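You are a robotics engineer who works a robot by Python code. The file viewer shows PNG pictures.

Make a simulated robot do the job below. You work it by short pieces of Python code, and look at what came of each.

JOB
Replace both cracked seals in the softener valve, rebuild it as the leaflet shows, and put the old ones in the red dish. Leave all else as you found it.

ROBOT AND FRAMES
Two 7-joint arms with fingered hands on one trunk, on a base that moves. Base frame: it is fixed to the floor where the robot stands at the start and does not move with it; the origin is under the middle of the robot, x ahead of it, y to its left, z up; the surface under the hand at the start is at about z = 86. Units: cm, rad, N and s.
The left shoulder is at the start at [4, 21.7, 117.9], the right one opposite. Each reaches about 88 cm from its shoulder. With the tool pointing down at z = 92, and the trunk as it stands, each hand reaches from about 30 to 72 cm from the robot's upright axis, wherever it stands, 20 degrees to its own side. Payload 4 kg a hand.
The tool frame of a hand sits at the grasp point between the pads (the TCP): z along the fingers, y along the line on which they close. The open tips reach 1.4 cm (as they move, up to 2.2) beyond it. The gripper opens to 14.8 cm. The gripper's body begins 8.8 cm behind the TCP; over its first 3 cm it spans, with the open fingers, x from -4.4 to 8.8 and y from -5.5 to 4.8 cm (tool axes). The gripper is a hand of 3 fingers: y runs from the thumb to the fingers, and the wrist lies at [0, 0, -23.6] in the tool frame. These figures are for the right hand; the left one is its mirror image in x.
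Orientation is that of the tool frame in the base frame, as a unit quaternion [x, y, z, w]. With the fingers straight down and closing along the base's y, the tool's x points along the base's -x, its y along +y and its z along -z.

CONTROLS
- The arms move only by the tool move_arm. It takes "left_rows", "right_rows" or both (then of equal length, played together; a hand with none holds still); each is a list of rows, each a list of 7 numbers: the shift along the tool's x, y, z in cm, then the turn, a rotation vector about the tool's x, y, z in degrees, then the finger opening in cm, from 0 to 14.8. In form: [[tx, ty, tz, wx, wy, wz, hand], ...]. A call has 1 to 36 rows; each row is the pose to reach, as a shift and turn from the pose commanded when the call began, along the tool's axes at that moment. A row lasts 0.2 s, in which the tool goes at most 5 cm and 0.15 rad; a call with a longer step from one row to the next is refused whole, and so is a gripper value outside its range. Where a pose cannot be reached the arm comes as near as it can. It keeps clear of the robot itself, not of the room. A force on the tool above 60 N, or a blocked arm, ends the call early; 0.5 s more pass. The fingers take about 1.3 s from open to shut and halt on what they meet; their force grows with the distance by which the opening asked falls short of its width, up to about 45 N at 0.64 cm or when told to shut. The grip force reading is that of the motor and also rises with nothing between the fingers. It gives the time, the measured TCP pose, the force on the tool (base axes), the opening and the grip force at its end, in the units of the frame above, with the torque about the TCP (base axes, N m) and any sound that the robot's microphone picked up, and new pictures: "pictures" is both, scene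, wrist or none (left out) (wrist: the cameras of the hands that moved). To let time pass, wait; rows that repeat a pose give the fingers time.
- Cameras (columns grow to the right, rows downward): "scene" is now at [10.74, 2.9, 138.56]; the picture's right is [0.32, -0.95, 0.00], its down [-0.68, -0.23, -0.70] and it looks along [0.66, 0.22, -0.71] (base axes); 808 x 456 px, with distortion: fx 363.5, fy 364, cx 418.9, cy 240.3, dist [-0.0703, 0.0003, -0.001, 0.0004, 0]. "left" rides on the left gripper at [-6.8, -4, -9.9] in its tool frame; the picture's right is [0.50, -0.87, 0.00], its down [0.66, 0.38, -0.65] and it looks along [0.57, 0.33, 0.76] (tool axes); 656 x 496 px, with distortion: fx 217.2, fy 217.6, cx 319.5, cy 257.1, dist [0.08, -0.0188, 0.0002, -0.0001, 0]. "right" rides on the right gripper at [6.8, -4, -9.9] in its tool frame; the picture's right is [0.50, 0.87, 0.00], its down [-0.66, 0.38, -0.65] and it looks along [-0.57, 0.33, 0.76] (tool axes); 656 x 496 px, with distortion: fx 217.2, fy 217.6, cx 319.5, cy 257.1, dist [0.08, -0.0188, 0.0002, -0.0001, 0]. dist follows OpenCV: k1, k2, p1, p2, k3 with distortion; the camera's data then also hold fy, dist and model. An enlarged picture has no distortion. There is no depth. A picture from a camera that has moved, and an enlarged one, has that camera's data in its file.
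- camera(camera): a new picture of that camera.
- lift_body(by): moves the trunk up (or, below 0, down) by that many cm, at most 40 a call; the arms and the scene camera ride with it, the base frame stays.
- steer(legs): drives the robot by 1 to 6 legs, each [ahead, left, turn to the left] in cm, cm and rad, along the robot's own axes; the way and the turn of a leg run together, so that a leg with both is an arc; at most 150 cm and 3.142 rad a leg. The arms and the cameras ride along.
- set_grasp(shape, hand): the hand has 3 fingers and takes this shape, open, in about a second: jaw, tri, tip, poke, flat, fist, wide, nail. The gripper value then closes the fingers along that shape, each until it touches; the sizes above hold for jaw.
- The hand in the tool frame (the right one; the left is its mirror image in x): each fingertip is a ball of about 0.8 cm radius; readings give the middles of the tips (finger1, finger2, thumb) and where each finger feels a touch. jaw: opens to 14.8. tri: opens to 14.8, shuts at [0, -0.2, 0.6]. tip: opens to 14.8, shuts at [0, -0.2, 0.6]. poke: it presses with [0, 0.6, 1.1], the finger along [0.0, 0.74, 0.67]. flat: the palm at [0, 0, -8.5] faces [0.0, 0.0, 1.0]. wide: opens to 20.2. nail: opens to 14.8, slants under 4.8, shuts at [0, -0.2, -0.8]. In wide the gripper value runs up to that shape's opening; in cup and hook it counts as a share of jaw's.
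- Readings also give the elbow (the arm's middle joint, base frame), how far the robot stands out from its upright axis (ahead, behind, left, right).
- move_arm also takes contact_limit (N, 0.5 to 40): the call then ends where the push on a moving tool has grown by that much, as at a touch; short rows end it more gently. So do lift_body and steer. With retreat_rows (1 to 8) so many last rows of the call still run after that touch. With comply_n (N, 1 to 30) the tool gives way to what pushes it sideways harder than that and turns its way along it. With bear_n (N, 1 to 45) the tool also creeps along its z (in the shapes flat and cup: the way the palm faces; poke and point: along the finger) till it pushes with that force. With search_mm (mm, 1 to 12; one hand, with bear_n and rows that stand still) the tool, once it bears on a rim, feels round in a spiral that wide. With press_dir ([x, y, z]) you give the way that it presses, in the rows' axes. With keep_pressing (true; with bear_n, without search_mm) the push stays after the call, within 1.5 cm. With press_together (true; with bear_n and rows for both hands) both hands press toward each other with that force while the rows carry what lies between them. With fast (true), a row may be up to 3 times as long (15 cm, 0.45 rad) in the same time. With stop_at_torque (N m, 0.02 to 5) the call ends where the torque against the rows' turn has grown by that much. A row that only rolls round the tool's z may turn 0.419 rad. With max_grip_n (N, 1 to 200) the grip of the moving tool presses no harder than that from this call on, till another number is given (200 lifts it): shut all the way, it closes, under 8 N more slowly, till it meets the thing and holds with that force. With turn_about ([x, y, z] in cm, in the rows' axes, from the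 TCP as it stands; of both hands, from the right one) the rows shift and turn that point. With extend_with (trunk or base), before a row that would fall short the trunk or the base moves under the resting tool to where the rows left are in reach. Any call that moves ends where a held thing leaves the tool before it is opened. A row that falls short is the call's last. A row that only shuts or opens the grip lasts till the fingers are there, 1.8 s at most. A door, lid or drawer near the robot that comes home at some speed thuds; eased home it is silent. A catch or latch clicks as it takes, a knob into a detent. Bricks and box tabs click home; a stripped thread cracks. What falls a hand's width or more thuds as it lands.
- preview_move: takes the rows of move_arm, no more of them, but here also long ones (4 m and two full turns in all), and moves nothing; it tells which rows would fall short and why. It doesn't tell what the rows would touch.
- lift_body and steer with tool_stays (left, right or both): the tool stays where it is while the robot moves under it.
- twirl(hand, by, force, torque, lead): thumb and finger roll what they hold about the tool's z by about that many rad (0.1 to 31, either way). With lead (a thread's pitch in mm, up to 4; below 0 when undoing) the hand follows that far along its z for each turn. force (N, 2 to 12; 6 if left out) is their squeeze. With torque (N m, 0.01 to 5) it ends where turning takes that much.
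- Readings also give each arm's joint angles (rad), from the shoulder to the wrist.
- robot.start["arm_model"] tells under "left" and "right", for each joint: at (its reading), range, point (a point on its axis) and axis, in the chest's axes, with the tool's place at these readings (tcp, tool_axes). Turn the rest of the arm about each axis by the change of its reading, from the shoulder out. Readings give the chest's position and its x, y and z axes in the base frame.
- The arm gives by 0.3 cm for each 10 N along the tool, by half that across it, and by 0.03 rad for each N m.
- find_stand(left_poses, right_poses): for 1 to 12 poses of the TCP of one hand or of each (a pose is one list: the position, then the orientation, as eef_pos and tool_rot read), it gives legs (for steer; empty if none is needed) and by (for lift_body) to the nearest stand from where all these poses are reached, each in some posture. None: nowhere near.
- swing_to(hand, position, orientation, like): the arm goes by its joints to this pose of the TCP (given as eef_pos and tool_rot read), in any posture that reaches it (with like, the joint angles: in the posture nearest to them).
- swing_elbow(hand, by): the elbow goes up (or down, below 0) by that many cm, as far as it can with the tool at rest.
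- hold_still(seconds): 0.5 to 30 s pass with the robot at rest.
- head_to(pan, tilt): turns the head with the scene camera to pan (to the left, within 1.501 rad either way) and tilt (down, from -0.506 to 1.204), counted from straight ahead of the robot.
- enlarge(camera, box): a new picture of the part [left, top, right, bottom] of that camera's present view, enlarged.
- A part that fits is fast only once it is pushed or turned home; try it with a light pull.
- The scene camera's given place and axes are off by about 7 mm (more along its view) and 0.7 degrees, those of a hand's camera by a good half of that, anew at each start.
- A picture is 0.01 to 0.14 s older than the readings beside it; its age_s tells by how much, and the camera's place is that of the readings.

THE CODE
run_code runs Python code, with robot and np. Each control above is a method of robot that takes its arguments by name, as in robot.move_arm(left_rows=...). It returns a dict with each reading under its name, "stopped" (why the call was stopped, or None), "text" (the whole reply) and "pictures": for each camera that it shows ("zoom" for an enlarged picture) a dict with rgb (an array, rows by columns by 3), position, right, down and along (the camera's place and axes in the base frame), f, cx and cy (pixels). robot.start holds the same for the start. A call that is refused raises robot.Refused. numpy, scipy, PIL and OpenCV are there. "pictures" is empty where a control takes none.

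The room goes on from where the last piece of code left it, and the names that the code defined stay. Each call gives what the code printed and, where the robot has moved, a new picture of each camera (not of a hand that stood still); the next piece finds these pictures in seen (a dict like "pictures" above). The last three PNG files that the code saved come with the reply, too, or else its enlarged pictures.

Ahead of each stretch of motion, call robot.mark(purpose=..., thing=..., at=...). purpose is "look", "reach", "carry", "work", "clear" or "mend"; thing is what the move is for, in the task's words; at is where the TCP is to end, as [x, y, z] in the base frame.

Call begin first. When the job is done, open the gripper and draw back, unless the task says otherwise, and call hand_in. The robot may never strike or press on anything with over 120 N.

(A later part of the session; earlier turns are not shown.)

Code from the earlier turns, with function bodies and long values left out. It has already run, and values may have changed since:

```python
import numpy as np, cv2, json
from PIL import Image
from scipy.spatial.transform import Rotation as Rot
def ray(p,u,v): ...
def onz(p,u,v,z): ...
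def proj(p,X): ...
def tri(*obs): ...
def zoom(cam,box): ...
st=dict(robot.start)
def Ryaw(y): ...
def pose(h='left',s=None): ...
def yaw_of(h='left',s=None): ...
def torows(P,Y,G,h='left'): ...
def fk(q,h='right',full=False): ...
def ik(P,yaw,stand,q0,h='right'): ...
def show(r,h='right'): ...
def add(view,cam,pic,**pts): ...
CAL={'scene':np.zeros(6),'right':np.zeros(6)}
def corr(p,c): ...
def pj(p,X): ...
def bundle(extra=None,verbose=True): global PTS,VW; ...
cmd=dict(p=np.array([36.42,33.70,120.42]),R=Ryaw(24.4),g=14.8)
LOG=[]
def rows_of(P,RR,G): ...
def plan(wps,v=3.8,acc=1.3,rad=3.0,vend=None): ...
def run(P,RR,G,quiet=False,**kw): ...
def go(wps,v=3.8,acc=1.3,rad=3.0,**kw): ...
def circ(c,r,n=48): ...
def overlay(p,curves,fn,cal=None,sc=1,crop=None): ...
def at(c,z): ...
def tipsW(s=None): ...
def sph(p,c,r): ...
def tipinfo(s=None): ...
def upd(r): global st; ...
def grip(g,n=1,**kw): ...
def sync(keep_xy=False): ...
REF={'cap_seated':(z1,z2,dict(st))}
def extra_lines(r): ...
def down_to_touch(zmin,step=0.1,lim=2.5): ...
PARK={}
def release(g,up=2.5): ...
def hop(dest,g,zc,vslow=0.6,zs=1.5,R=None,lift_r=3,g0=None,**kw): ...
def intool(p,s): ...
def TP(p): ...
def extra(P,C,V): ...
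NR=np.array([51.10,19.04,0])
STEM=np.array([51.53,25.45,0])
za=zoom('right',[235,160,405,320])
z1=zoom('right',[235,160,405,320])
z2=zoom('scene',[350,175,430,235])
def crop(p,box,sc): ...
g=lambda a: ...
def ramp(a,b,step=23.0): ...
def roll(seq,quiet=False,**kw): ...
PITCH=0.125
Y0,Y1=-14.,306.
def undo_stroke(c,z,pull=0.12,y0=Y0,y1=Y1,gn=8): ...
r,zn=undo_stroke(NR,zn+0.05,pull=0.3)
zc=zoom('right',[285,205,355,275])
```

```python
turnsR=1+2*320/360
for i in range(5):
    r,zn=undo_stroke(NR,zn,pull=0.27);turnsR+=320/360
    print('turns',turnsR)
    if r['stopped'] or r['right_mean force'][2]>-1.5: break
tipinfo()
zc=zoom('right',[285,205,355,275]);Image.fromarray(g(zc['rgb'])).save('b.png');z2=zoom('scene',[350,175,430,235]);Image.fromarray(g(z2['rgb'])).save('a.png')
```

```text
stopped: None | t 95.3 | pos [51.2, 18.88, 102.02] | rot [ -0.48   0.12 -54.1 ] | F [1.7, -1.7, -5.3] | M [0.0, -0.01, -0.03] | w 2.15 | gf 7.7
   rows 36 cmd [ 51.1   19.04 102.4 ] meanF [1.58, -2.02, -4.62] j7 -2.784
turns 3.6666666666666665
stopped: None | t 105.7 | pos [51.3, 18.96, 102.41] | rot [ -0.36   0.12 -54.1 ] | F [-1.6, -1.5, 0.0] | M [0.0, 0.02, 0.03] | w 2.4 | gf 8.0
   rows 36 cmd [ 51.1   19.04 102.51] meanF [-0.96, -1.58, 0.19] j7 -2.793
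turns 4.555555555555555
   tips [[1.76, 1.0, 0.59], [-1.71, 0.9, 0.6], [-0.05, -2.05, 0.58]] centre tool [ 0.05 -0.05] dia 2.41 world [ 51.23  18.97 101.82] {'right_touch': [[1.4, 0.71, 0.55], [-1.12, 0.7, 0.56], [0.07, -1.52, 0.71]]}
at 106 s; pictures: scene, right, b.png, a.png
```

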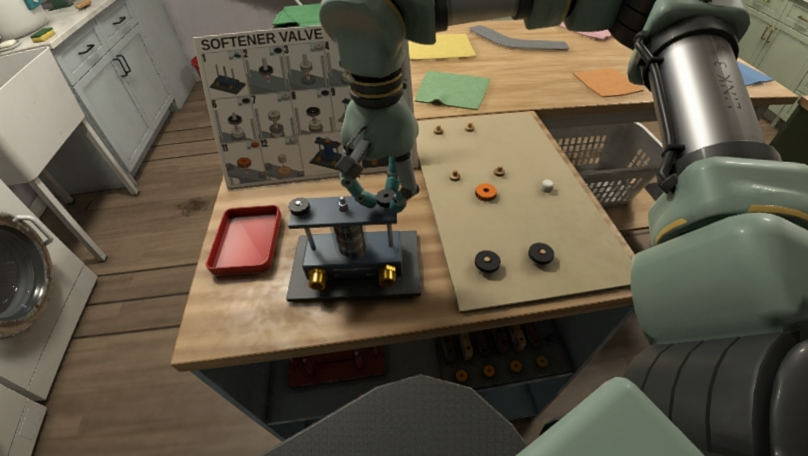

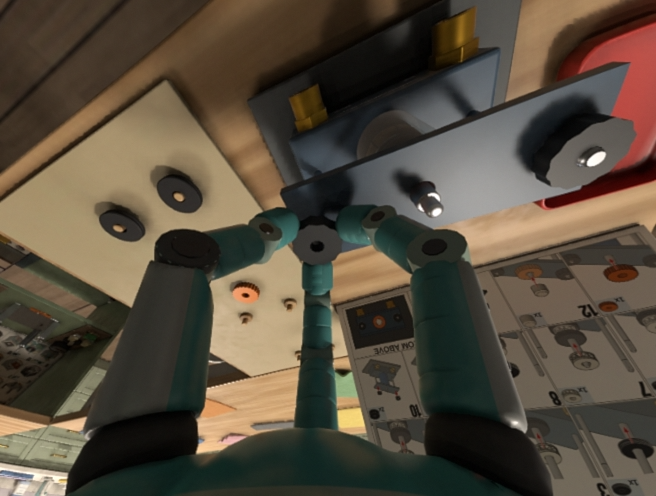

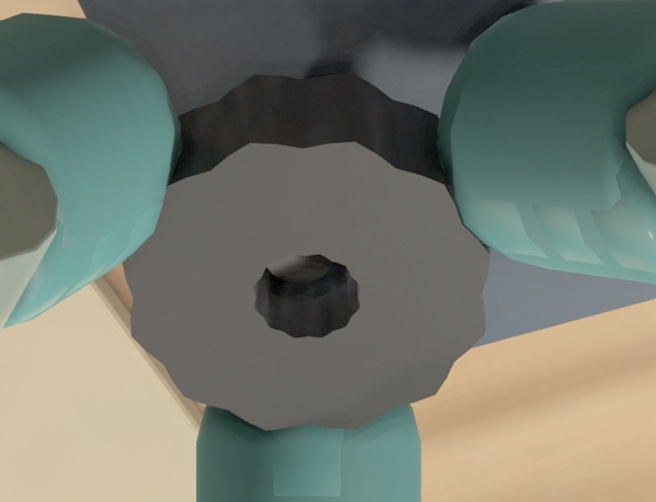

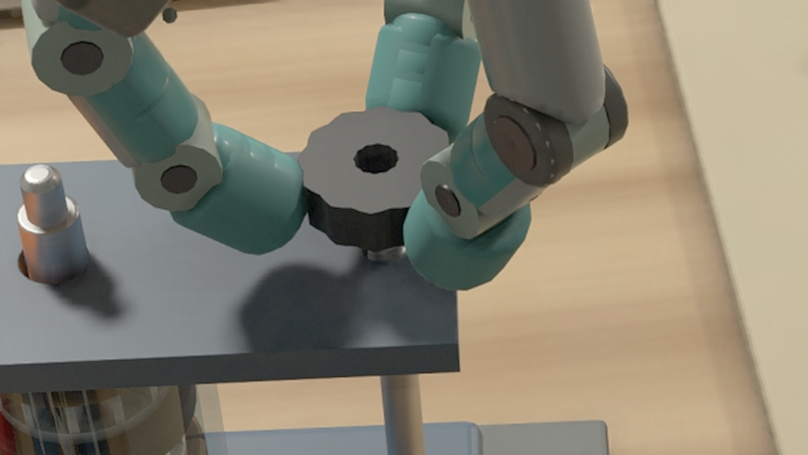

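```python
def plan2(wps,v=3.8,acc=1.3,rad=3.0,wmax=20.0,vend=0.1):
    Q=[np.r_[cmd['p'],cmd['yaw'],cmd['g']]];Vs=[v];rr=[0]
    for w in wps:
        Q.append(np.r_[np.array(w['p'],float),w.get('yaw',Q[-1][3]),w.get('g',Q[-1][4])]);Vs.append(w.get('v',v));rr.append(w.get('r',rad))
    Q=np.array(Q);L=[np.linalg.norm(Q[i+1,:3]-Q[i,:3]) for i in range(len(Q)-1)]
    D=[Q[0]];DV=[Vs[1]];cur=Q[0]
    for i in range(1,len(Q)):
        r_=0 if i==len(Q)-1 else min(rr[i],L[i-1]*(0.5 if i>1 else 1),L[i]*(0.5 if i<len(Q)-2 else 1))
        a=Q[i]+(Q[i-1]-Q[i])*(r_/L[i-1] if r_>0 else 0)
        for t in np.linspace(0,1,120)[1:]: D.append(cur+(a-cur)*t);DV.append(Vs[i])
        cur=a
        if r_>0:
            b=Q[i]+(Q[i+1]-Q[i])*r_/L[i]
            for t in np.linspace(0,1,40)[1:]: D.append((1-t)**2*a+2*t*(1-t)*Q[i]+t*t*b);DV.append(min(v,max(Vs[i],Vs[i+1]),1.2+0.55*r_))
            cur=b
    D=np.array(D);dd=np.diff(D,axis=0)
    ds=np.maximum.reduce([np.linalg.norm(dd[:,:3],axis=1),np.abs(dd[:,3])*v/wmax,np.full(len(dd),1e-6)])
    vv=np.array(DV,float);vv[0]=0.15;vv[-1]=vend
    for i in range(1,len(vv)): vv[i]=min(vv[i],np.sqrt(vv[i-1]**2+2*acc*ds[i-1]))
    for i in range(len(vv)-2,-1,-1): vv[i]=min(vv[i],np.sqrt(vv[i+1]**2+2*0.75*acc*ds[i]))
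    T=np.r_[0,np.cumsum(ds/((vv[1:]+vv[:-1])/2))]
    n=max(1,int(np.ceil(T[-1])));ts=np.linspace(0,T[-1],n+1)[1:]
    O=np.array([np.interp(ts,T,D[:,k]) for k in range(5)]).T
    return [(o[:3],o[3],o[4]) for o in O]
def go(wps,v=3.8,acc=1.3,rad=3.0,pre=(),post=(),wmax=20.0,**kw):
    g0=cmd['g']
    seq=[(cmd['p'],cmd['yaw'],x) for x in pre]
    if pre: cmd['g']=pre[-1]
    seq+=plan2(wps,v,acc,rad,wmax);cmd['g']=g0
    seq+=[(seq[-1][0],seq[-1][1],x) for x in post]
    return roll(seq,**kw)
def run(P,RR,G,**kw): return roll([(p,cmd['yaw'],g_) for p,g_ in zip(P,G)],**kw)
def down_to_touch(zmin,step=0.1,lim=2.5):
    n=int(np.ceil((cmd['p'][2]-zmin)/step));zs=np.linspace(cmd['p'][2],zmin,n+1)[1:]
    r=roll([(at(cmd['p'],z),cmd['yaw'],cmd['g']) for z in zs],contact_limit=lim)
    if r['stopped']: sync(keep_xy=True)
    return r
cmd['p'][2]=102.4
robot.mark(purpose="carry",thing="right nut",at=[58.5,-19,88.3])
try:
    r=go([dict(p=at(NR,104.0),v=1.0,r=0),dict(p=at(NR,106.5),r=2),dict(p=(53,10,106),yaw=260,r=4),dict(p=(58.5,-19,96),yaw=86,r=5),dict(p=(58.5,-19,88.9))])
except robot.Refused as e:
    print('refused',e)
```

```text
refused row 5 steps farther than a row can; nothing moved
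at 106 s; pictures: scene
```

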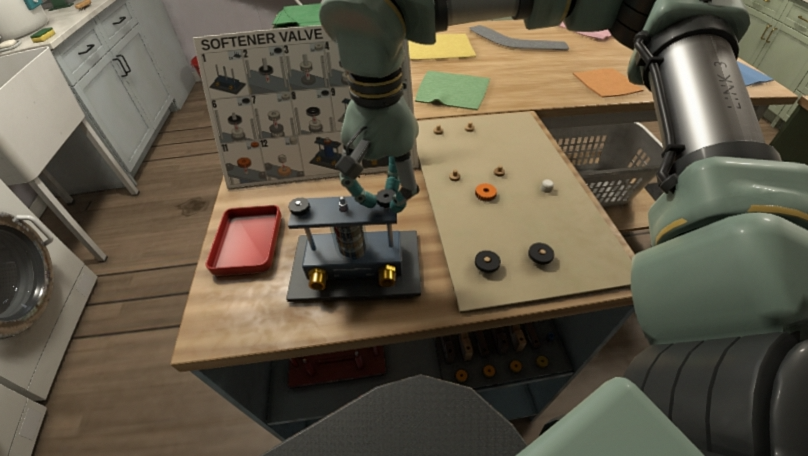

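```python
def go(wps,v=3.8,acc=1.3,rad=3.0,pre=(),post=(),wmax=8.3,**kw):
    g0=cmd['g']
    seq=[(cmd['p'],cmd['yaw'],x) for x in pre]
    if pre: cmd['g']=pre[-1]
    seq+=plan2(wps,v,acc,rad,wmax);cmd['g']=g0
    seq+=[(seq[-1][0],seq[-1][1],x) for x in post]
    return roll(seq,**kw)
robot.mark(purpose="carry",thing="right nut",at=[58.5,-19,88.3])
r=go([dict(p=at(NR,104.0),v=1.0,r=0),dict(p=at(NR,106.5),r=2),dict(p=(53,10,106),yaw=286,r=4),dict(p=(58.5,-19,96),yaw=216,r=5),dict(p=(58.5,-19,88.9),yaw=206)])
r=down_to_touch(87.8);tipinfo()
z1=zoom('right',[235,160,405,320])
```

```text
stopped: None | t 110.7 | pos [58.29, -19.15, 89.21] | rot [  -0.79   -0.32 -154.12] | F [-0.1, -0.1, 0.9] | M [0.0, 0.03, 0.02] | w 2.48 | gf 5.4
   rows 19 cmd [ 58.5 -19.   88.9] meanF None j7 -2.054
stopped: stopped in row 11 (right hand): the force on the tool changed by as much as was asked; the commanded pose now lies on the row's line, as far along as the tool got | t 113.3 | pos [58.35, -19.14, 88.32] | rot [  -0.95   -0.47 -154.12] | F [-0.2, -0.3, 0.6] | M [0.03, 0.02, 0.02] | w 2.47 | gf 5.7
   rows 12 cmd [ 58.5 -19.   87.8] meanF None j7 -2.04
   >> ["stopped in row 11 (right hand): the force on the tool changed by as much as was asked; the commanded pose now lies on the row's line, as far along as the tool got"]
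   tips [[1.79, 1.08, 0.56], [-1.8, 1.02, 0.58], [-0.01, -1.88, 0.61]] centre tool [0.01 0.13] dia 2.43 world [ 58.41 -19.26  87.74] {'right_touch': [[1.29, 0.96, 0.57], [-1.18, 0.86, 0.64], [0.1, -1.26, 0.65]]}
at 113 s; pictures: scene, right, 131_zoom.png
```

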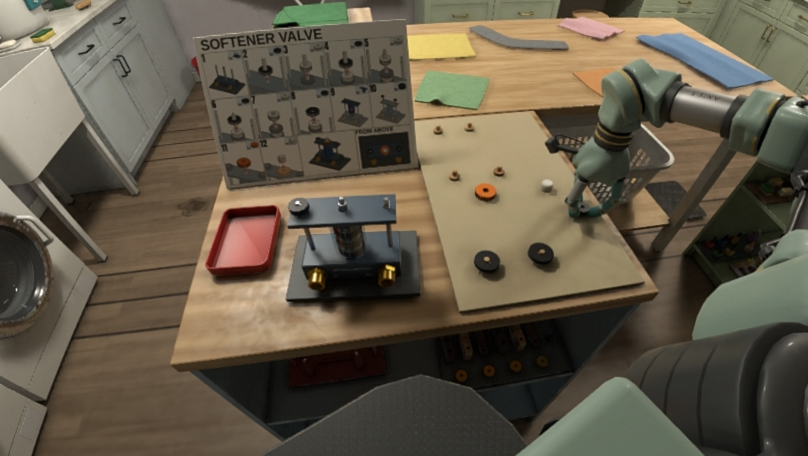

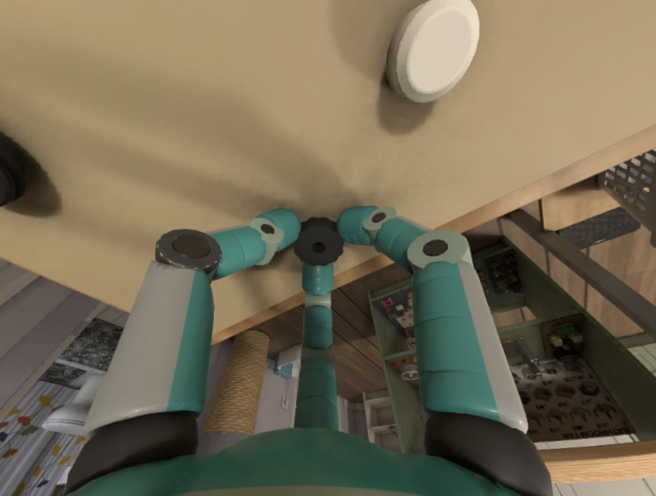

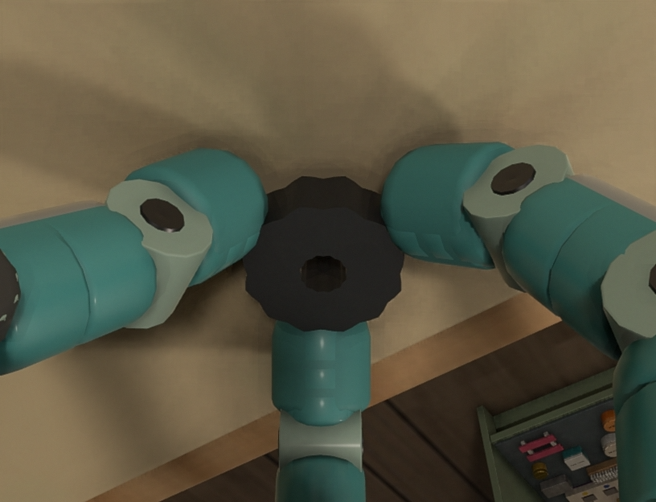

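```python
def tilt(s=None):
    z=pose('right',s or st)[1].apply([0,0,1]);return np.degrees(z[:2])
def show(r,h='right'):
    print('stopped:',(r['stopped'] or 'None')[:40],'| t',r['time_s'],'| pos',r[h+'_eef_pos'],'| yaw',round(yaw_of(h,r)[2],1),'tilt',tilt(r),'| F',r[h+'_ft_force'],'| M',r[h+'_moment'],'| w',r[h+'_grip_width'],'| gf',r[h+'_grip_force'])
print(tilt())
PARK['nutR']=np.array([58.41,-19.2,88.32])
NL=np.array([52.07,31.78,0])
robot.mark(purpose="clear",thing="right nut",at=[58.5,-19,93])
r=grip(4.0,quiet=True)
robot.mark(purpose="reach",thing="left nut",at=list(at(NL,101.62)))
r=go([dict(p=(58.5,-19,92),r=0),dict(p=(58.5,-19,97),yaw=196,r=4),dict(p=(53,12,107.5),yaw=106,r=6),dict(p=at(NL,107.0),yaw=50,r=3),dict(p=at(NL,103.0),yaw=46,v=2)])
z1=zoom('right',[235,160,405,320]);z2=zoom('scene',[260,170,360,240])
```

```text
[-0.59 -0.49]
stopped: None | t 120.7 | pos [52.05, 31.8, 102.72] | yaw 45.6 tilt [-0.27 -0.24] | F [1.0, 0.2, -0.6] | M [-0.01, 0.0, 0.0] | w 3.98 | gf 0.0
   rows 25 cmd [ 52.07  31.78 103.  ] meanF None j7 1.62
at 121 s; pictures: scene, right, 135_zoom.png, 136_zoom.png
```

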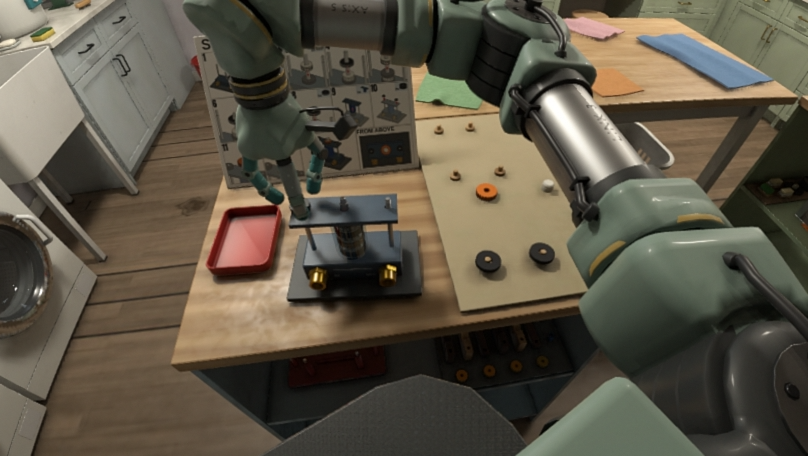

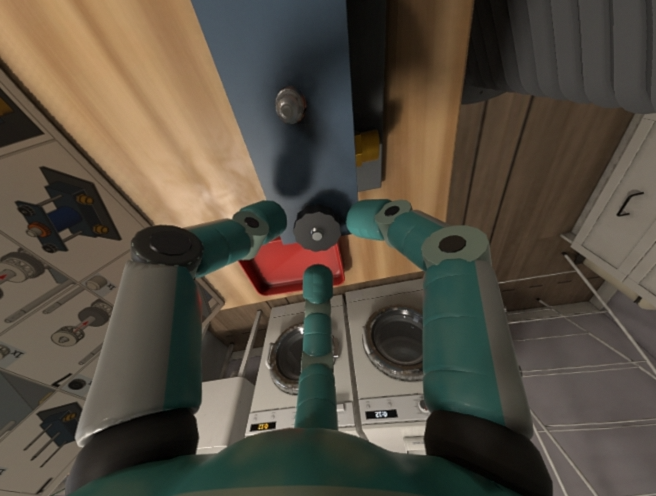

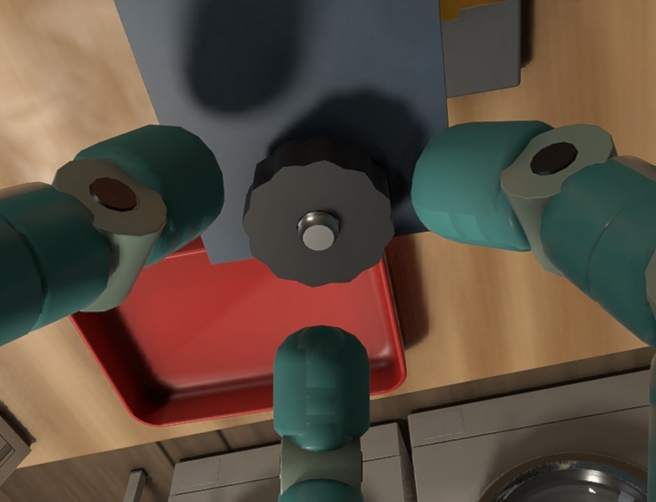

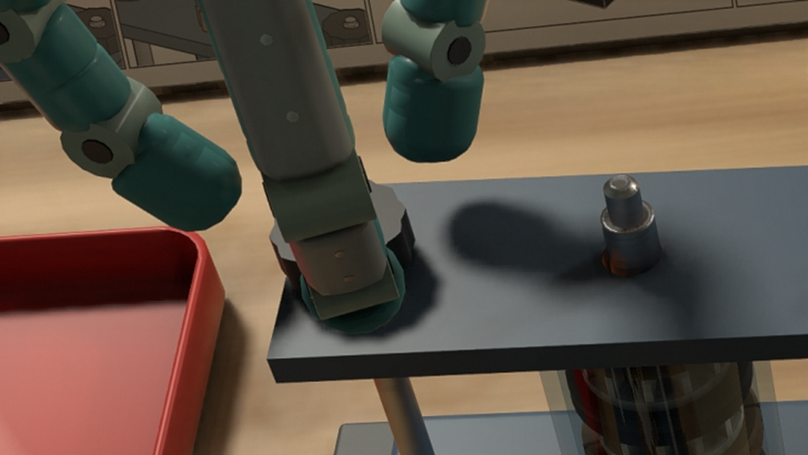

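```python
def roll(seq,quiet=False,**kw):
    Ri=cmd['R'].inv();E=(Ri*Ryaw(cmd['yaw']))
    rows=[]
    for p,y,g_ in seq:
        d=-(y-cmd['yaw'])
        if E.magnitude()<1e-7: w=np.array([0,0,d])
        else:
            assert abs(d)<170
            w=(Ri*Ryaw(y)).as_rotvec(degrees=True)
        rows.append([*map(float,Ri.apply(np.array(p)-cmd['p'])),*map(float,w),float(g_)])
    r=upd(robot.move_arm(right_rows=rows,**kw))
    cmd.update(p=np.array(seq[-1][0],float),R=Ryaw(seq[-1][1]),g=float(seq[-1][2]),yaw=float(seq[-1][1]))
    LOG.append((cmd['p'].copy(),cmd['yaw'],{k:v for k,v in r.items() if k!='pictures'}))
    if not quiet: show(r);print('   rows',len(rows),'cmd',cmd['p'],'d',np.array(r['right_eef_pos'])-cmd['p'],'meanF',r.get('right_mean force'),'j7',r['right_joint angles'][6]);extra_lines(r)
    return r
def set_tilt(a,b):
    cmd['R']=Rot.from_rotvec([b,-a,0],degrees=True)*Ryaw(cmd['yaw'])
def w_of(p,u,v,z):
    """hand-camera pixel -> base frame at height z, by the measured pose"""
    pp,RR_=pose('right');t=onz(TP(p),u,v,pp[2]-z);return pp+RR_.apply(t),t
print(w_of(z1,318,237,101.78))
set_tilt(-0.3,-0.33);print(np.degrees(cmd['R'].apply([0,0,1])[:2]))
cmd['p'][2]=102.76
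r=go([dict(p=at(NL,101.65),v=0.4)],contact_limit=3)
zc=zoom('right',[285,205,355,275]);REF['nutL_open']=(zc,None,dict(st),cmd['p'].copy());Image.fromarray(g(zc['rgb'])).save('b.png')
```

```text
(array([ 52.01,  31.71, 101.78]), array([ 0.09, -0.04,  0.94]))
[-0.3  -0.33]
stopped: None | t 121.7 | pos [52.16, 31.8, 101.57] | yaw 45.6 tilt [-0.02 -0.26] | F [0.9, 0.4, 0.4] | M [-0.01, 0.02, 0.0] | w 3.98 | gf 0.0
   rows 3 cmd [ 52.07  31.78 101.65] d [ 0.09  0.02 -0.08] meanF None j7 1.639
at 122 s; pictures: scene, right, b.png
```

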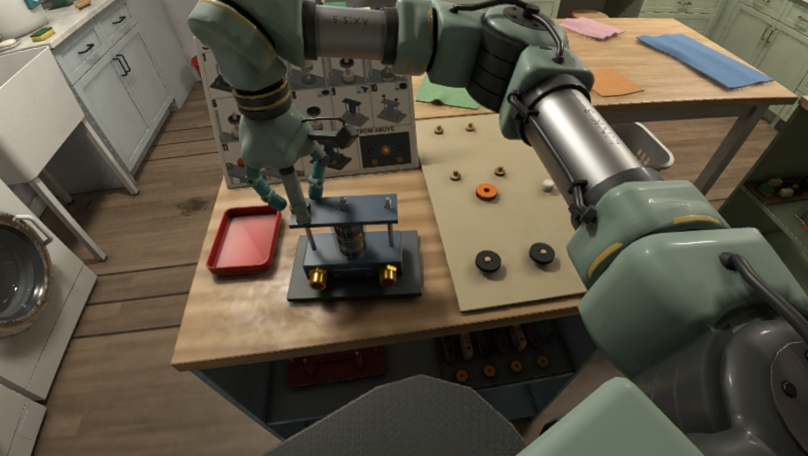

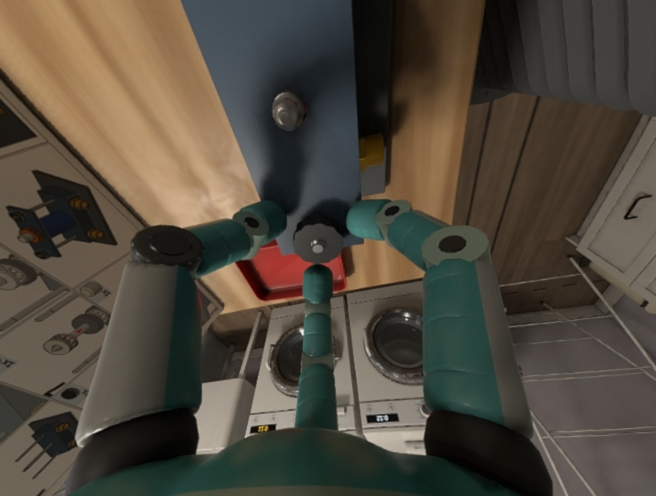

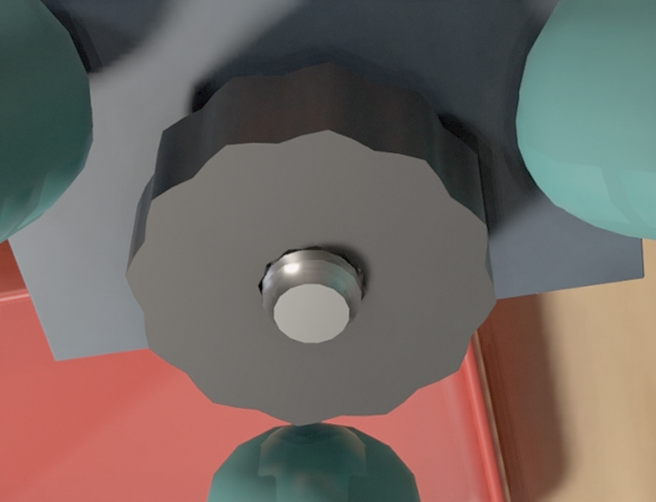

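```python
robot.mark(purpose="work",thing="left nut",at=list(at(NL,102.4)))
zn=101.65;turnsL=0
for i in range(5):
    y0=46. if i==0 else Y0
    r,zn=undo_stroke(NL,zn,pull=0.05 if i<4 else 0.3,y0=y0);turnsL+=(Y1-y0)/360
    if r['stopped']: break
print(turnsL);tipinfo()
zc=zoom('right',[285,205,355,275]);Image.fromarray(g(zc['rgb'])).save('b.png');z2=zoom('scene',[260,170,360,240]);Image.fromarray(g(z2['rgb'])).save('a.png')
```

```text
stopped: None | t 125.8 | pos [52.16, 31.73, 101.66] | yaw -54.0 tilt [-0.05 -0.36] | F [-3.9, -0.8, -0.8] | M [-0.02, 0.06, -0.03] | w 2.41 | gf 8.5
   rows 16 cmd [ 52.07  31.78 101.79] d [ 0.09 -0.05 -0.13] meanF [-1.99, -0.61, -0.58] j7 -2.744
stopped: None | t 134.6 | pos [52.13, 31.76, 101.74] | yaw -54.0 tilt [0.   0.26] | F [2.5, -2.5, -0.5] | M [-0.01, 0.0, -0.05] | w 2.57 | gf 8.6
   rows 36 cmd [ 52.07  31.78 101.9 ] d [ 0.06 -0.02 -0.16] meanF [1.96, -1.03, -0.62] j7 -2.735
stopped: None | t 143.4 | pos [52.14, 31.95, 101.87] | yaw -54.0 tilt [-0.1 -0.2] | F [-1.7, 0.4, -2.0] | M [-0.04, 0.05, -0.03] | w 2.3 | gf 8.2
   rows 36 cmd [ 52.07  31.78 102.01] d [ 0.07  0.17 -0.14] meanF [-1.64, 0.15, -1.15] j7 -2.742
stopped: None | t 152.4 | pos [52.19, 31.81, 101.93] | yaw -54.0 tilt [-0.1 -0.2] | F [-1.6, 0.7, -0.3] | M [0.02, 0.07, -0.04] | w 2.58 | gf 6.0
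   rows 36 cmd [ 52.07  31.78 102.12] d [ 0.12  0.03 -0.19] meanF [-1.32, 0.68, -0.47] j7 -2.745
stopped: None | t 161.5 | pos [52.12, 31.68, 102.35] | yaw -54.0 tilt [ 0.15 -0.21] | F [0.3, 0.1, -0.6] | M [-0.01, 0.02, 0.01] | w 2.57 | gf 5.8
   rows 36 cmd [ 52.07  31.78 102.48] d [ 0.05 -0.1  -0.13] meanF [-0.02, -0.06, -0.1] j7 -2.747
4.277777777777778
   tips [[1.74, 0.94, 0.6], [-1.73, 1.05, 0.66], [-0.04, -2.1, 0.58]] centre tool [-0.03 -0.07] dia 2.47 world [ 52.09  31.62 101.74] {'right_touch': [[1.32, 0.62, 0.67], [-1.32, 0.74, 0.65], [0.1, -1.52, 0.56]]}
at 162 s; pictures: scene, right, b.png, a.png
```

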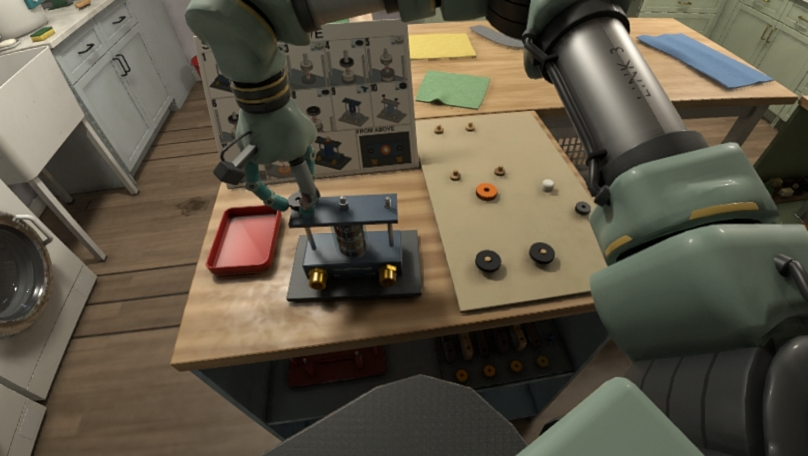

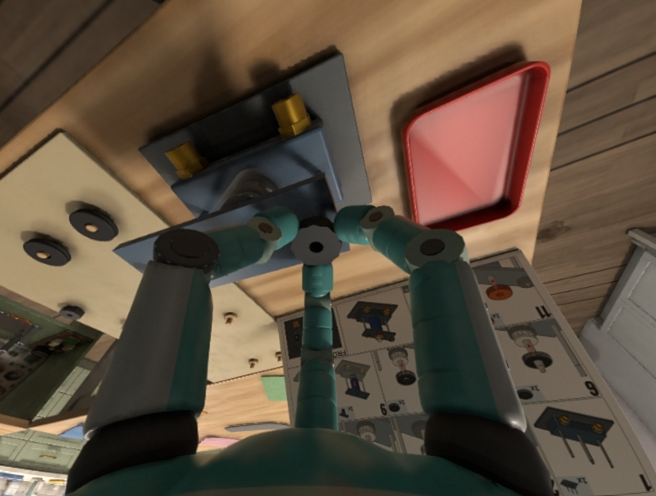

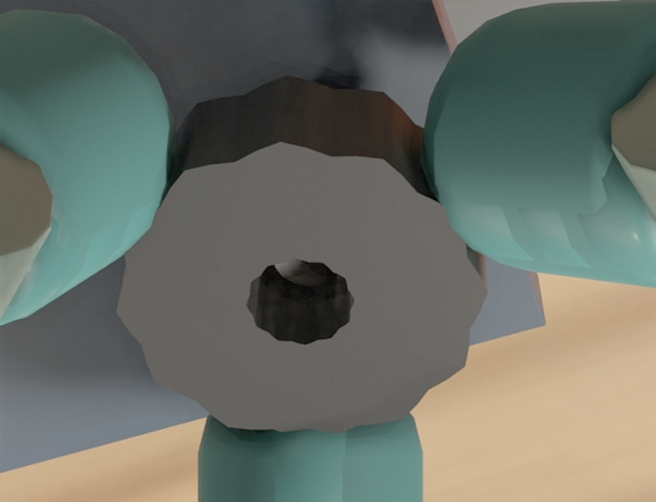

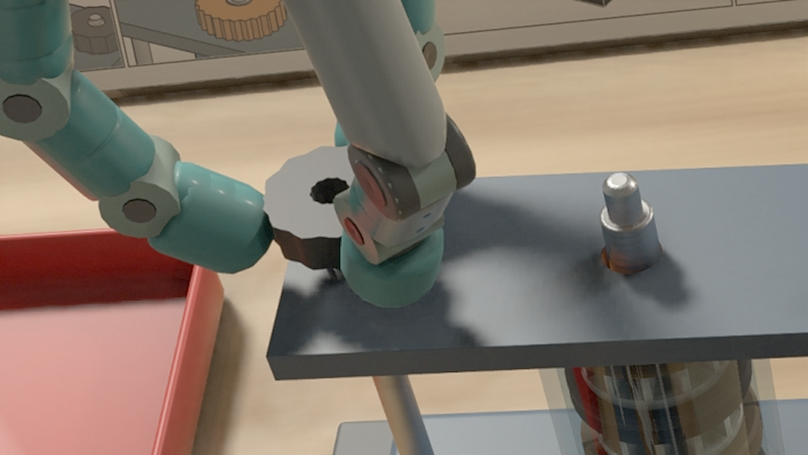

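```python
cmd['p'][2]=102.36
robot.mark(purpose="carry",thing="left nut",at=[58.5,-11,88.3])
r=go([dict(p=at(NL,104.0),v=1.0,r=0),dict(p=at(NL,107.0),r=2),dict(p=(53.5,12,106.5),yaw=266,r=5),dict(p=(58.5,-11,96),yaw=214,r=5),dict(p=(58.5,-11,88.8),yaw=206)])
r=down_to_touch(87.7);c=tipinfo()
PARK['nutL']=at(c,cmd['p'][2])
if r['stopped']:
    robot.mark(purpose="clear",thing="left nut",at=[58.5,-11,93])
    r=grip(4.0,quiet=True)
    HY=85.7;HG=STEM+Ryaw(HY).apply([0,1.37,0]);print(HG)
    robot.mark(purpose="reach",thing="housing",at=list(at(HG,100.25)))
    r=go([dict(p=(58.5,-11,92),r=0),dict(p=(58.5,-11,97),yaw=196,r=4),dict(p=(53,12,107.5),yaw=126,r=6,g=8),dict(p=at(HG,107.0),yaw=88,r=3,g=10),dict(p=at(HG,102.6),yaw=HY,v=2)])
    z1=zoom('right',[170,60,470,360]);z2=zoom('scene',[270,165,420,265])
```

```text
stopped: None | t 166.6 | pos [58.44, -11.08, 88.94] | yaw -154.2 tilt [0. 0.] | F [0.6, -0.5, -0.6] | M [0.02, -0.03, 0.01] | w 2.47 | gf 6.0
   rows 20 cmd [ 58.5 -11.   88.8] d [-0.06 -0.08  0.14] meanF None j7 -1.778
stopped: stopped in row 8 (right hand): the force | t 168.7 | pos [58.43, -11.1, 88.38] | yaw -154.2 tilt [0. 0.] | F [-0.9, -0.2, 0.2] | M [-0.03, -0.04, -0.01] | w 2.48 | gf 7.1
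   rows 11 cmd [ 58.5 -11.   87.7] d [-0.07 -0.1   0.68] meanF None j7 -1.772
   >> ["stopped in row 8 (right hand): the force on the tool changed by as much as was asked; the commanded pose now lies on the row's line, as far along as the tool got"]
   tips [[1.78, 0.97, 0.54], [-1.73, 1.05, 0.66], [0.05, -1.98, 0.61]] centre tool [0.   0.03] dia 2.42 world [ 58.45 -11.13  87.78] {'right_touch': [[1.27, 0.61, 0.56], [-1.27, 0.73, 0.63], [0.15, -1.57, 0.66]]}
[50.16 25.55  0.  ]
stopped: None | t 175.4 | pos [50.15, 25.55, 102.47] | yaw 85.7 tilt [0. 0.] | F [0.3, 0.0, 0.0] | M [0.01, 0.03, 0.03] | w 9.92 | gf 0.0
   rows 21 cmd [ 50.16  25.55 102.6 ] d [-0.01 -0.   -0.13] meanF None j7 1.065
at 175 s; pictures: scene, right, 153_zoom.png, 154_zoom.png
```

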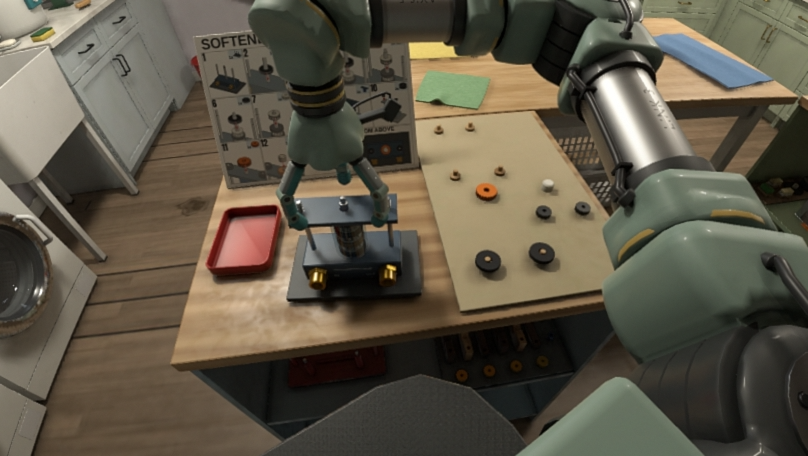

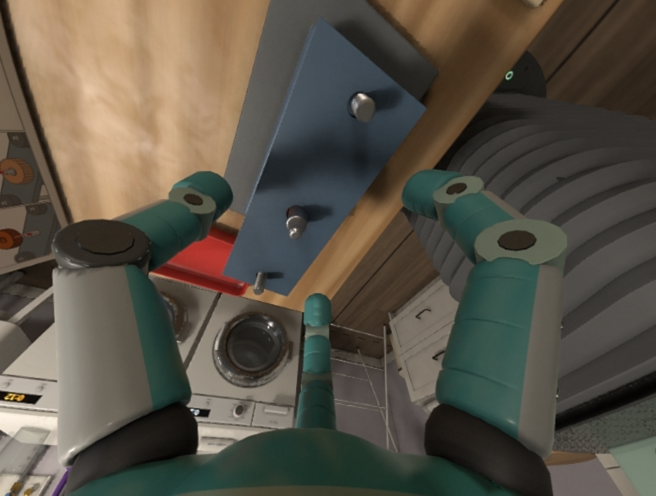

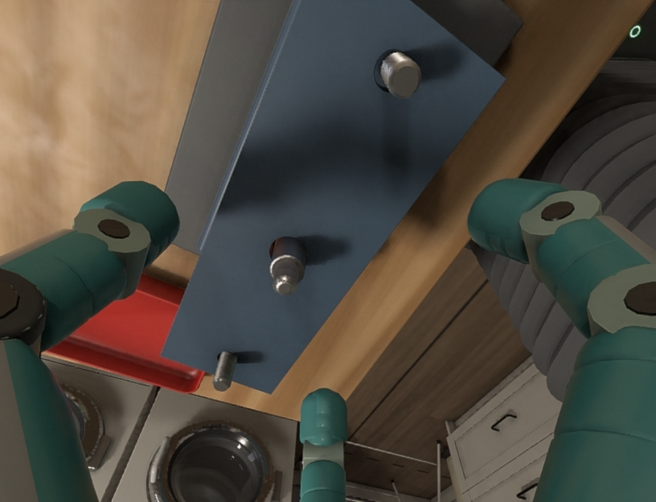

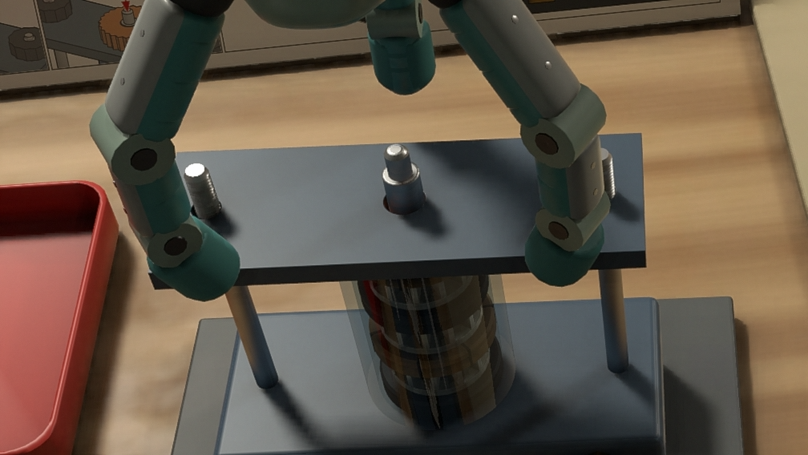

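```python
for uv in [(504,76),(272,393),(161,357)]: print(w_of(z1,*uv,100.02))
for uv,zz in [((404,80),101.78),((222,386),101.78),((282,288),102.38)]: print(w_of(z1,*uv,zz))
print(st['right_fingertips'])
cmd['p'][2]=102.5
r=go([dict(p=at(HG,100.25),v=0.5)],contact_limit=3)
if not r['stopped']:
    r=grip(0,n=2,max_grip_n=15);tipinfo()
    z1=zoom('right',[170,0,470,360]);z2=zoom('scene',[270,165,420,265]);REF['housing_seated']=(z1,z2,dict(st),cmd['p'].copy())
```

```text
(array([ 48.29,  17.73, 100.02]), array([7.94, 1.27, 2.45]))
(array([ 49.3 ,  33.47, 100.02]), array([-7.83,  1.45,  2.45]))
(array([ 54.91,  33.23, 100.02]), array([-8.01, -4.17,  2.45]))
(array([ 51.11,  18.92, 101.78]), array([ 6.54, -1.46,  0.69]))
(array([ 52.  ,  31.82, 101.78]), array([-6.39, -1.38,  0.69]))
(array([ 51.65,  25.42, 102.38]), array([ 0.02, -1.5 ,  0.09]))
[[4.97, 2.93, 0.59], [-5.06, 2.92, 0.6], [0.0, -5.79, 0.64]]
stopped: None | t 176.8 | pos [50.3, 25.59, 100.36] | yaw 85.7 tilt [0.08 0.08] | F [-0.6, 0.3, 0.5] | M [0.01, -0.02, 0.04] | w 9.92 | gf 0.0
   rows 5 cmd [ 50.16  25.55 100.25] d [0.14 0.04 0.11] meanF None j7 1.091
stopped: None | t 178.8 | pos [50.25, 25.56, 100.38] | yaw 85.7 tilt [0. 0.] | F [-1.6, -1.2, -0.2] | M [0.0, 0.02, -0.02] | w 7.19 | gf 0.0
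   rows 2 cmd [ 50.16  25.55 100.25] d [0.09 0.01 0.13] meanF [-0.25, -0.1, -0.04] j7 1.091
   tips [[3.04, 1.86, 0.59], [-3.36, 1.95, 0.61], [-0.02, -5.1, 0.59]] centre tool [-0.2  -0.87] dia 6.87 world [51.13 25.69 99.78] {'right_touch': [[3.08, 1.2, 0.58], None, [0.02, -4.37, 0.62]]}
at 179 s; pictures: scene, right, 158_zoom.png, 159_zoom.png
```

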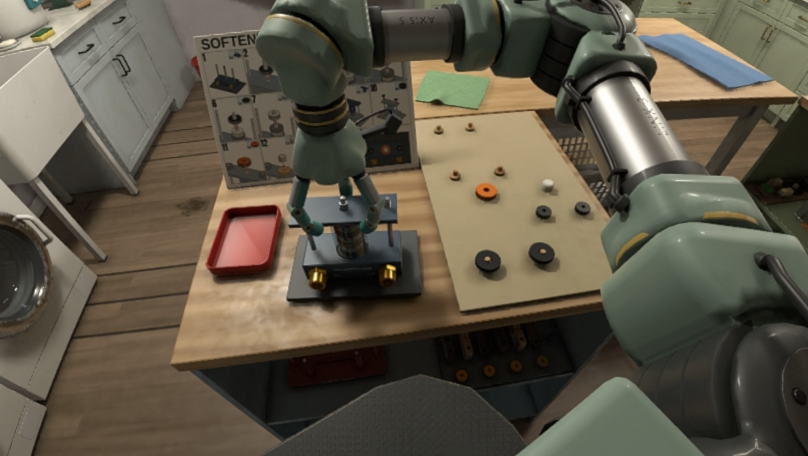

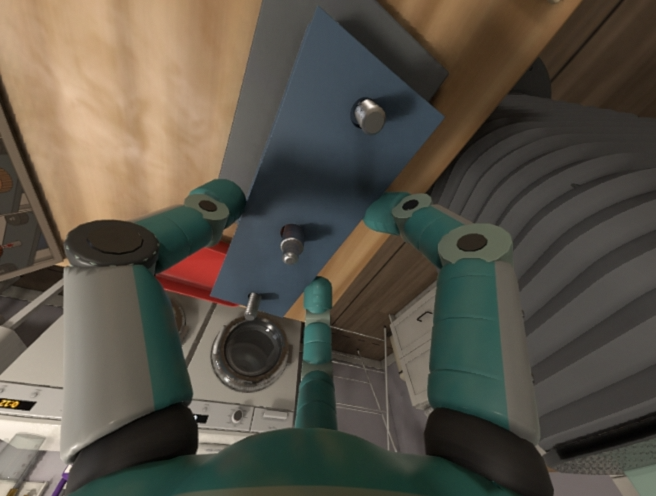

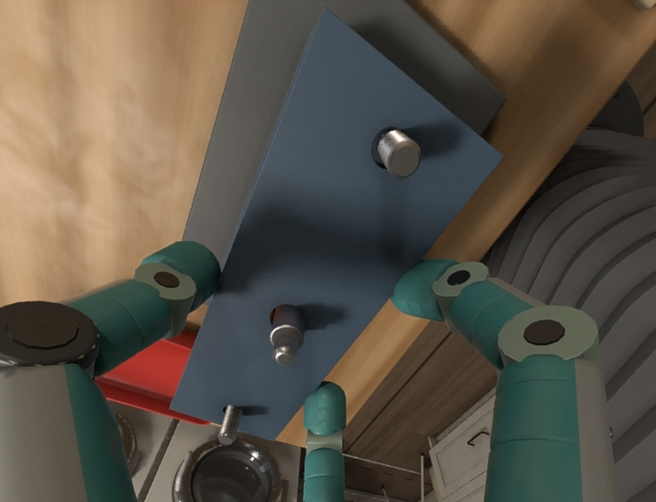

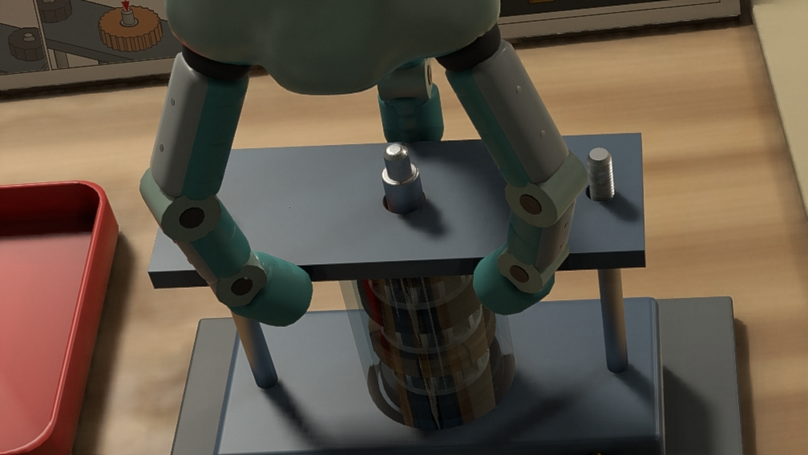

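```python
r=upd(robot.hold_still(seconds=0.6));show(r);tipinfo();print(r.get('right_mean force'))
z1=zoom('right',[170,0,470,360]);z2=zoom('scene',[270,165,420,265])
```

```text
stopped: None | t 179.4 | pos [50.01, 25.46, 100.34] | yaw 85.7 tilt [0. 0.] | F [-1.9, 0.0, 1.0] | M [0.01, -0.01, 0.0] | w 6.84 | gf 15.1
   tips [[2.66, 1.76, 0.65], [-3.11, 1.87, 0.56], [-0.04, -4.91, 0.64]] centre tool [-0.28 -0.93] dia 6.37 world [50.96 25.67 99.72] {'right_touch': [[2.67, 1.21, 0.6], [-3.12, 1.21, 0.56], [0.03, -4.43, 0.59]]}
[-1.6, -0.54, 0.16]
at 179 s; pictures: scene, right, 162_zoom.png, 163_zoom.png
```

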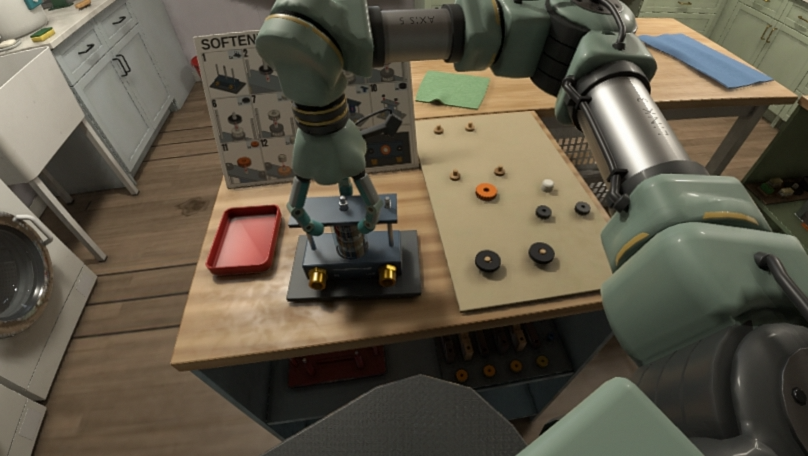

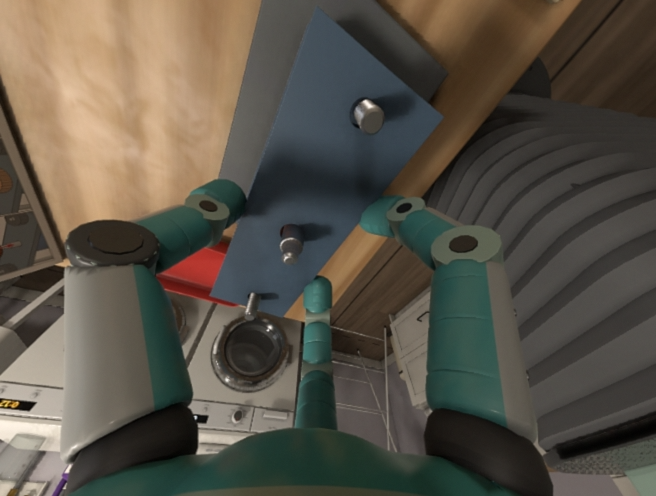

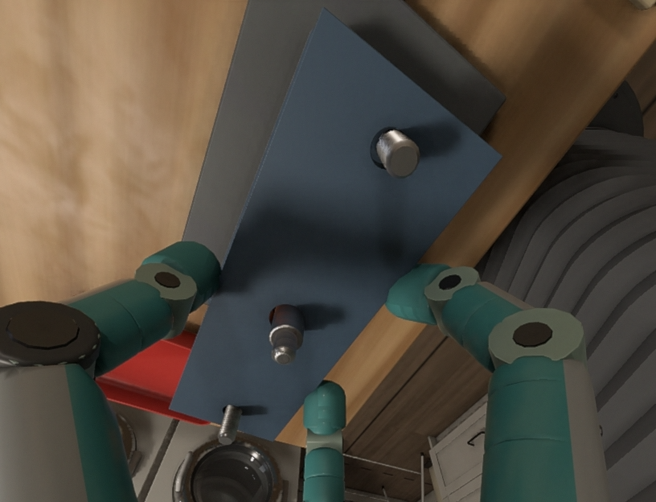

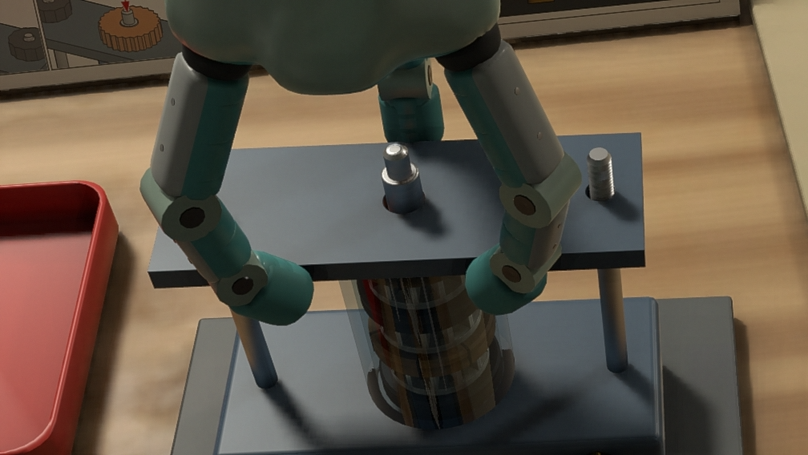

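```python
REF['housing_seated']=(z1,z2,dict(st),cmd['p'].copy())
robot.mark(purpose="carry",thing="housing",at=[63.6,25.0,95.3])
r=go([dict(p=at(HG,104.0),v=0.7)],contact_limit=10);tipinfo()
z1=zoom('right',[170,0,470,360]);z2=zoom('scene',[270,150,430,270])
```

```text
stopped: None | t 181.5 | pos [50.09, 25.6, 103.91] | yaw 85.7 tilt [-0.24  0.09] | F [-1.7, -0.5, -2.0] | M [-0.08, 0.09, 0.01] | w 6.34 | gf 14.8
   rows 6 cmd [ 50.16  25.55 104.  ] d [-0.07  0.05 -0.09] meanF None j7 1.044
   tips [[1.67, 1.74, 0.26], [-2.0, 1.6, 0.24], [-0.04, -4.91, 0.64]] centre tool [-0.05 -1.36] dia 5.49 world [ 51.45  25.55 103.52] {'right_touch': [[1.74, 1.07, 0.44], [-1.94, 0.99, 0.38], [0.0, -4.45, 0.58]]}
at 182 s; pictures: scene, right, 166_zoom.png, 167_zoom.png
```

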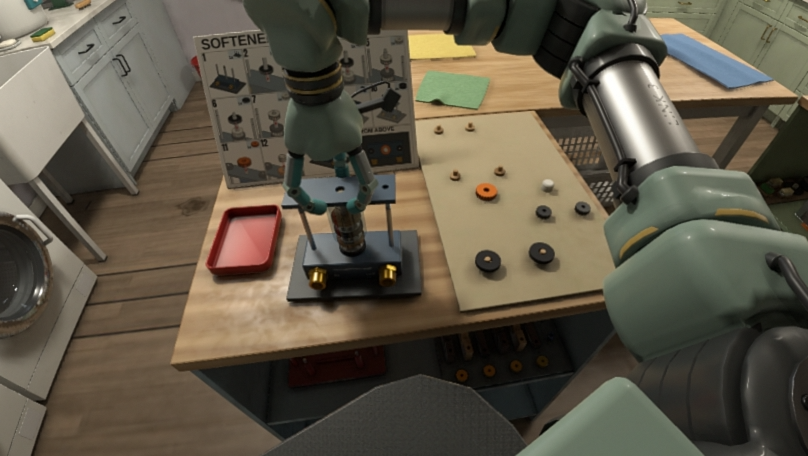

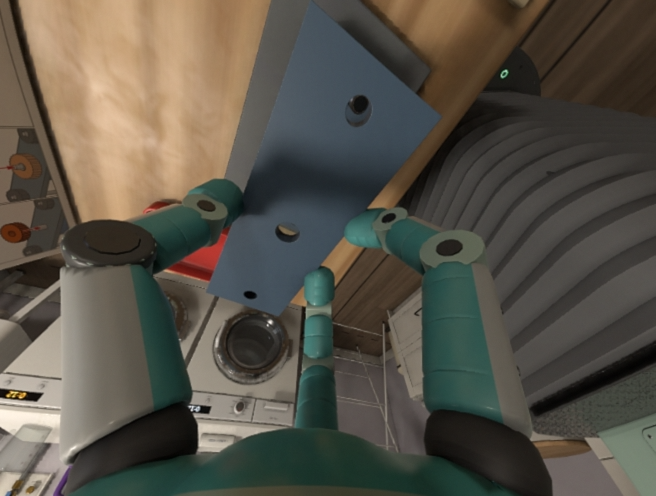

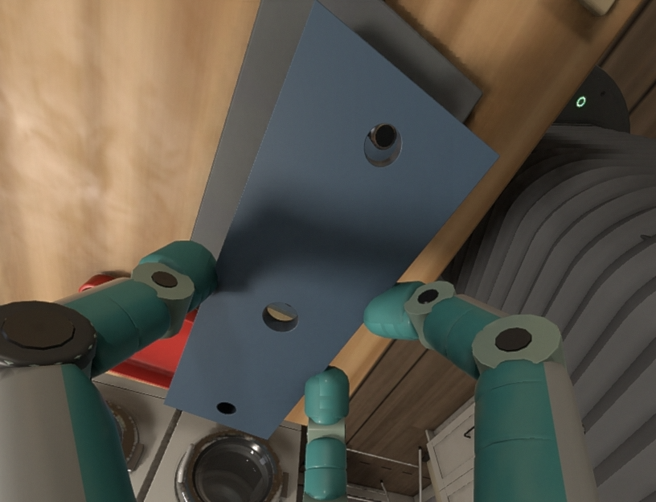

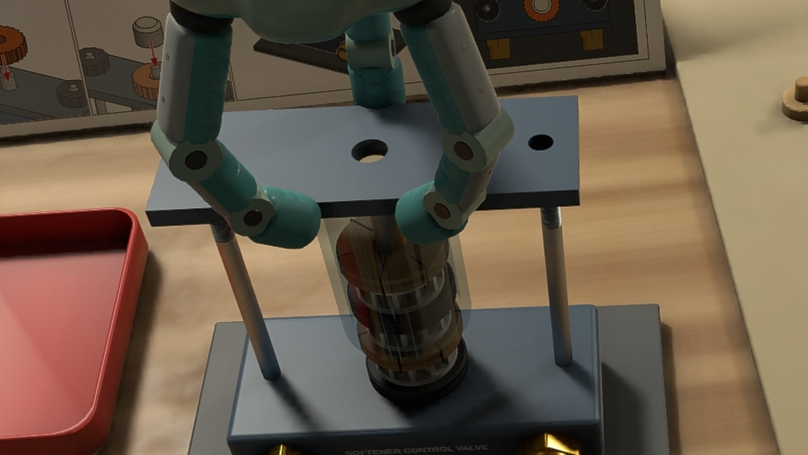

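```python
def SC(p): return corr(p,CAL['scene']+VW['s2'])
def z_on_axis(p,u,v,c):
    o,d=ray(p,u,v);t=np.dot(np.array(c[:2])-o[:2],d[:2])/np.dot(d[:2],d[:2]);X=o+t*d;return X
print('rod feet',z_on_axis(SC(z2),564,360,NR),z_on_axis(SC(z2),273,374,NL))
ZBLK=z_on_axis(SC(z2),564,360,NR)[2]
zl=100.3+(102.4-ZBLK)+1.6;print(zl)
r=go([dict(p=at(HG,109.0),v=1.0,r=0),dict(p=at(HG,zl),v=1.6)]);tipinfo()
z1=zoom('right',[170,0,470,360]);z2=zoom('scene',[250,110,450,290]);z3=zoom('scene',[305,195,395,262])
```

```text
rod feet [51.1  18.93 91.43] [52.09 31.71 91.33]
112.87415281167769
stopped: None | t 183.9 | pos [50.02, 25.63, 112.89] | yaw 85.8 tilt [0.09 0.24] | F [-0.4, 0.3, -1.4] | M [-0.01, 0.03, 0.02] | w 6.3 | gf 15.0
   rows 9 cmd [ 50.16  25.55 112.87] d [-0.14  0.08  0.02] meanF None j7 0.902
   tips [[1.72, 1.5, 0.4], [-1.96, 1.37, 0.26], [0.0, -5.15, 0.55]] centre tool [-0.01 -1.6 ] dia 5.5 world [ 51.62  25.53 112.49] {'right_touch': [[1.71, 1.04, 0.39], [-1.86, 0.86, 0.27], [-0.06, -4.69, 0.53]]}
at 184 s; pictures: scene, right, 170_zoom.png, 171_zoom.png, 172_zoom.png
```

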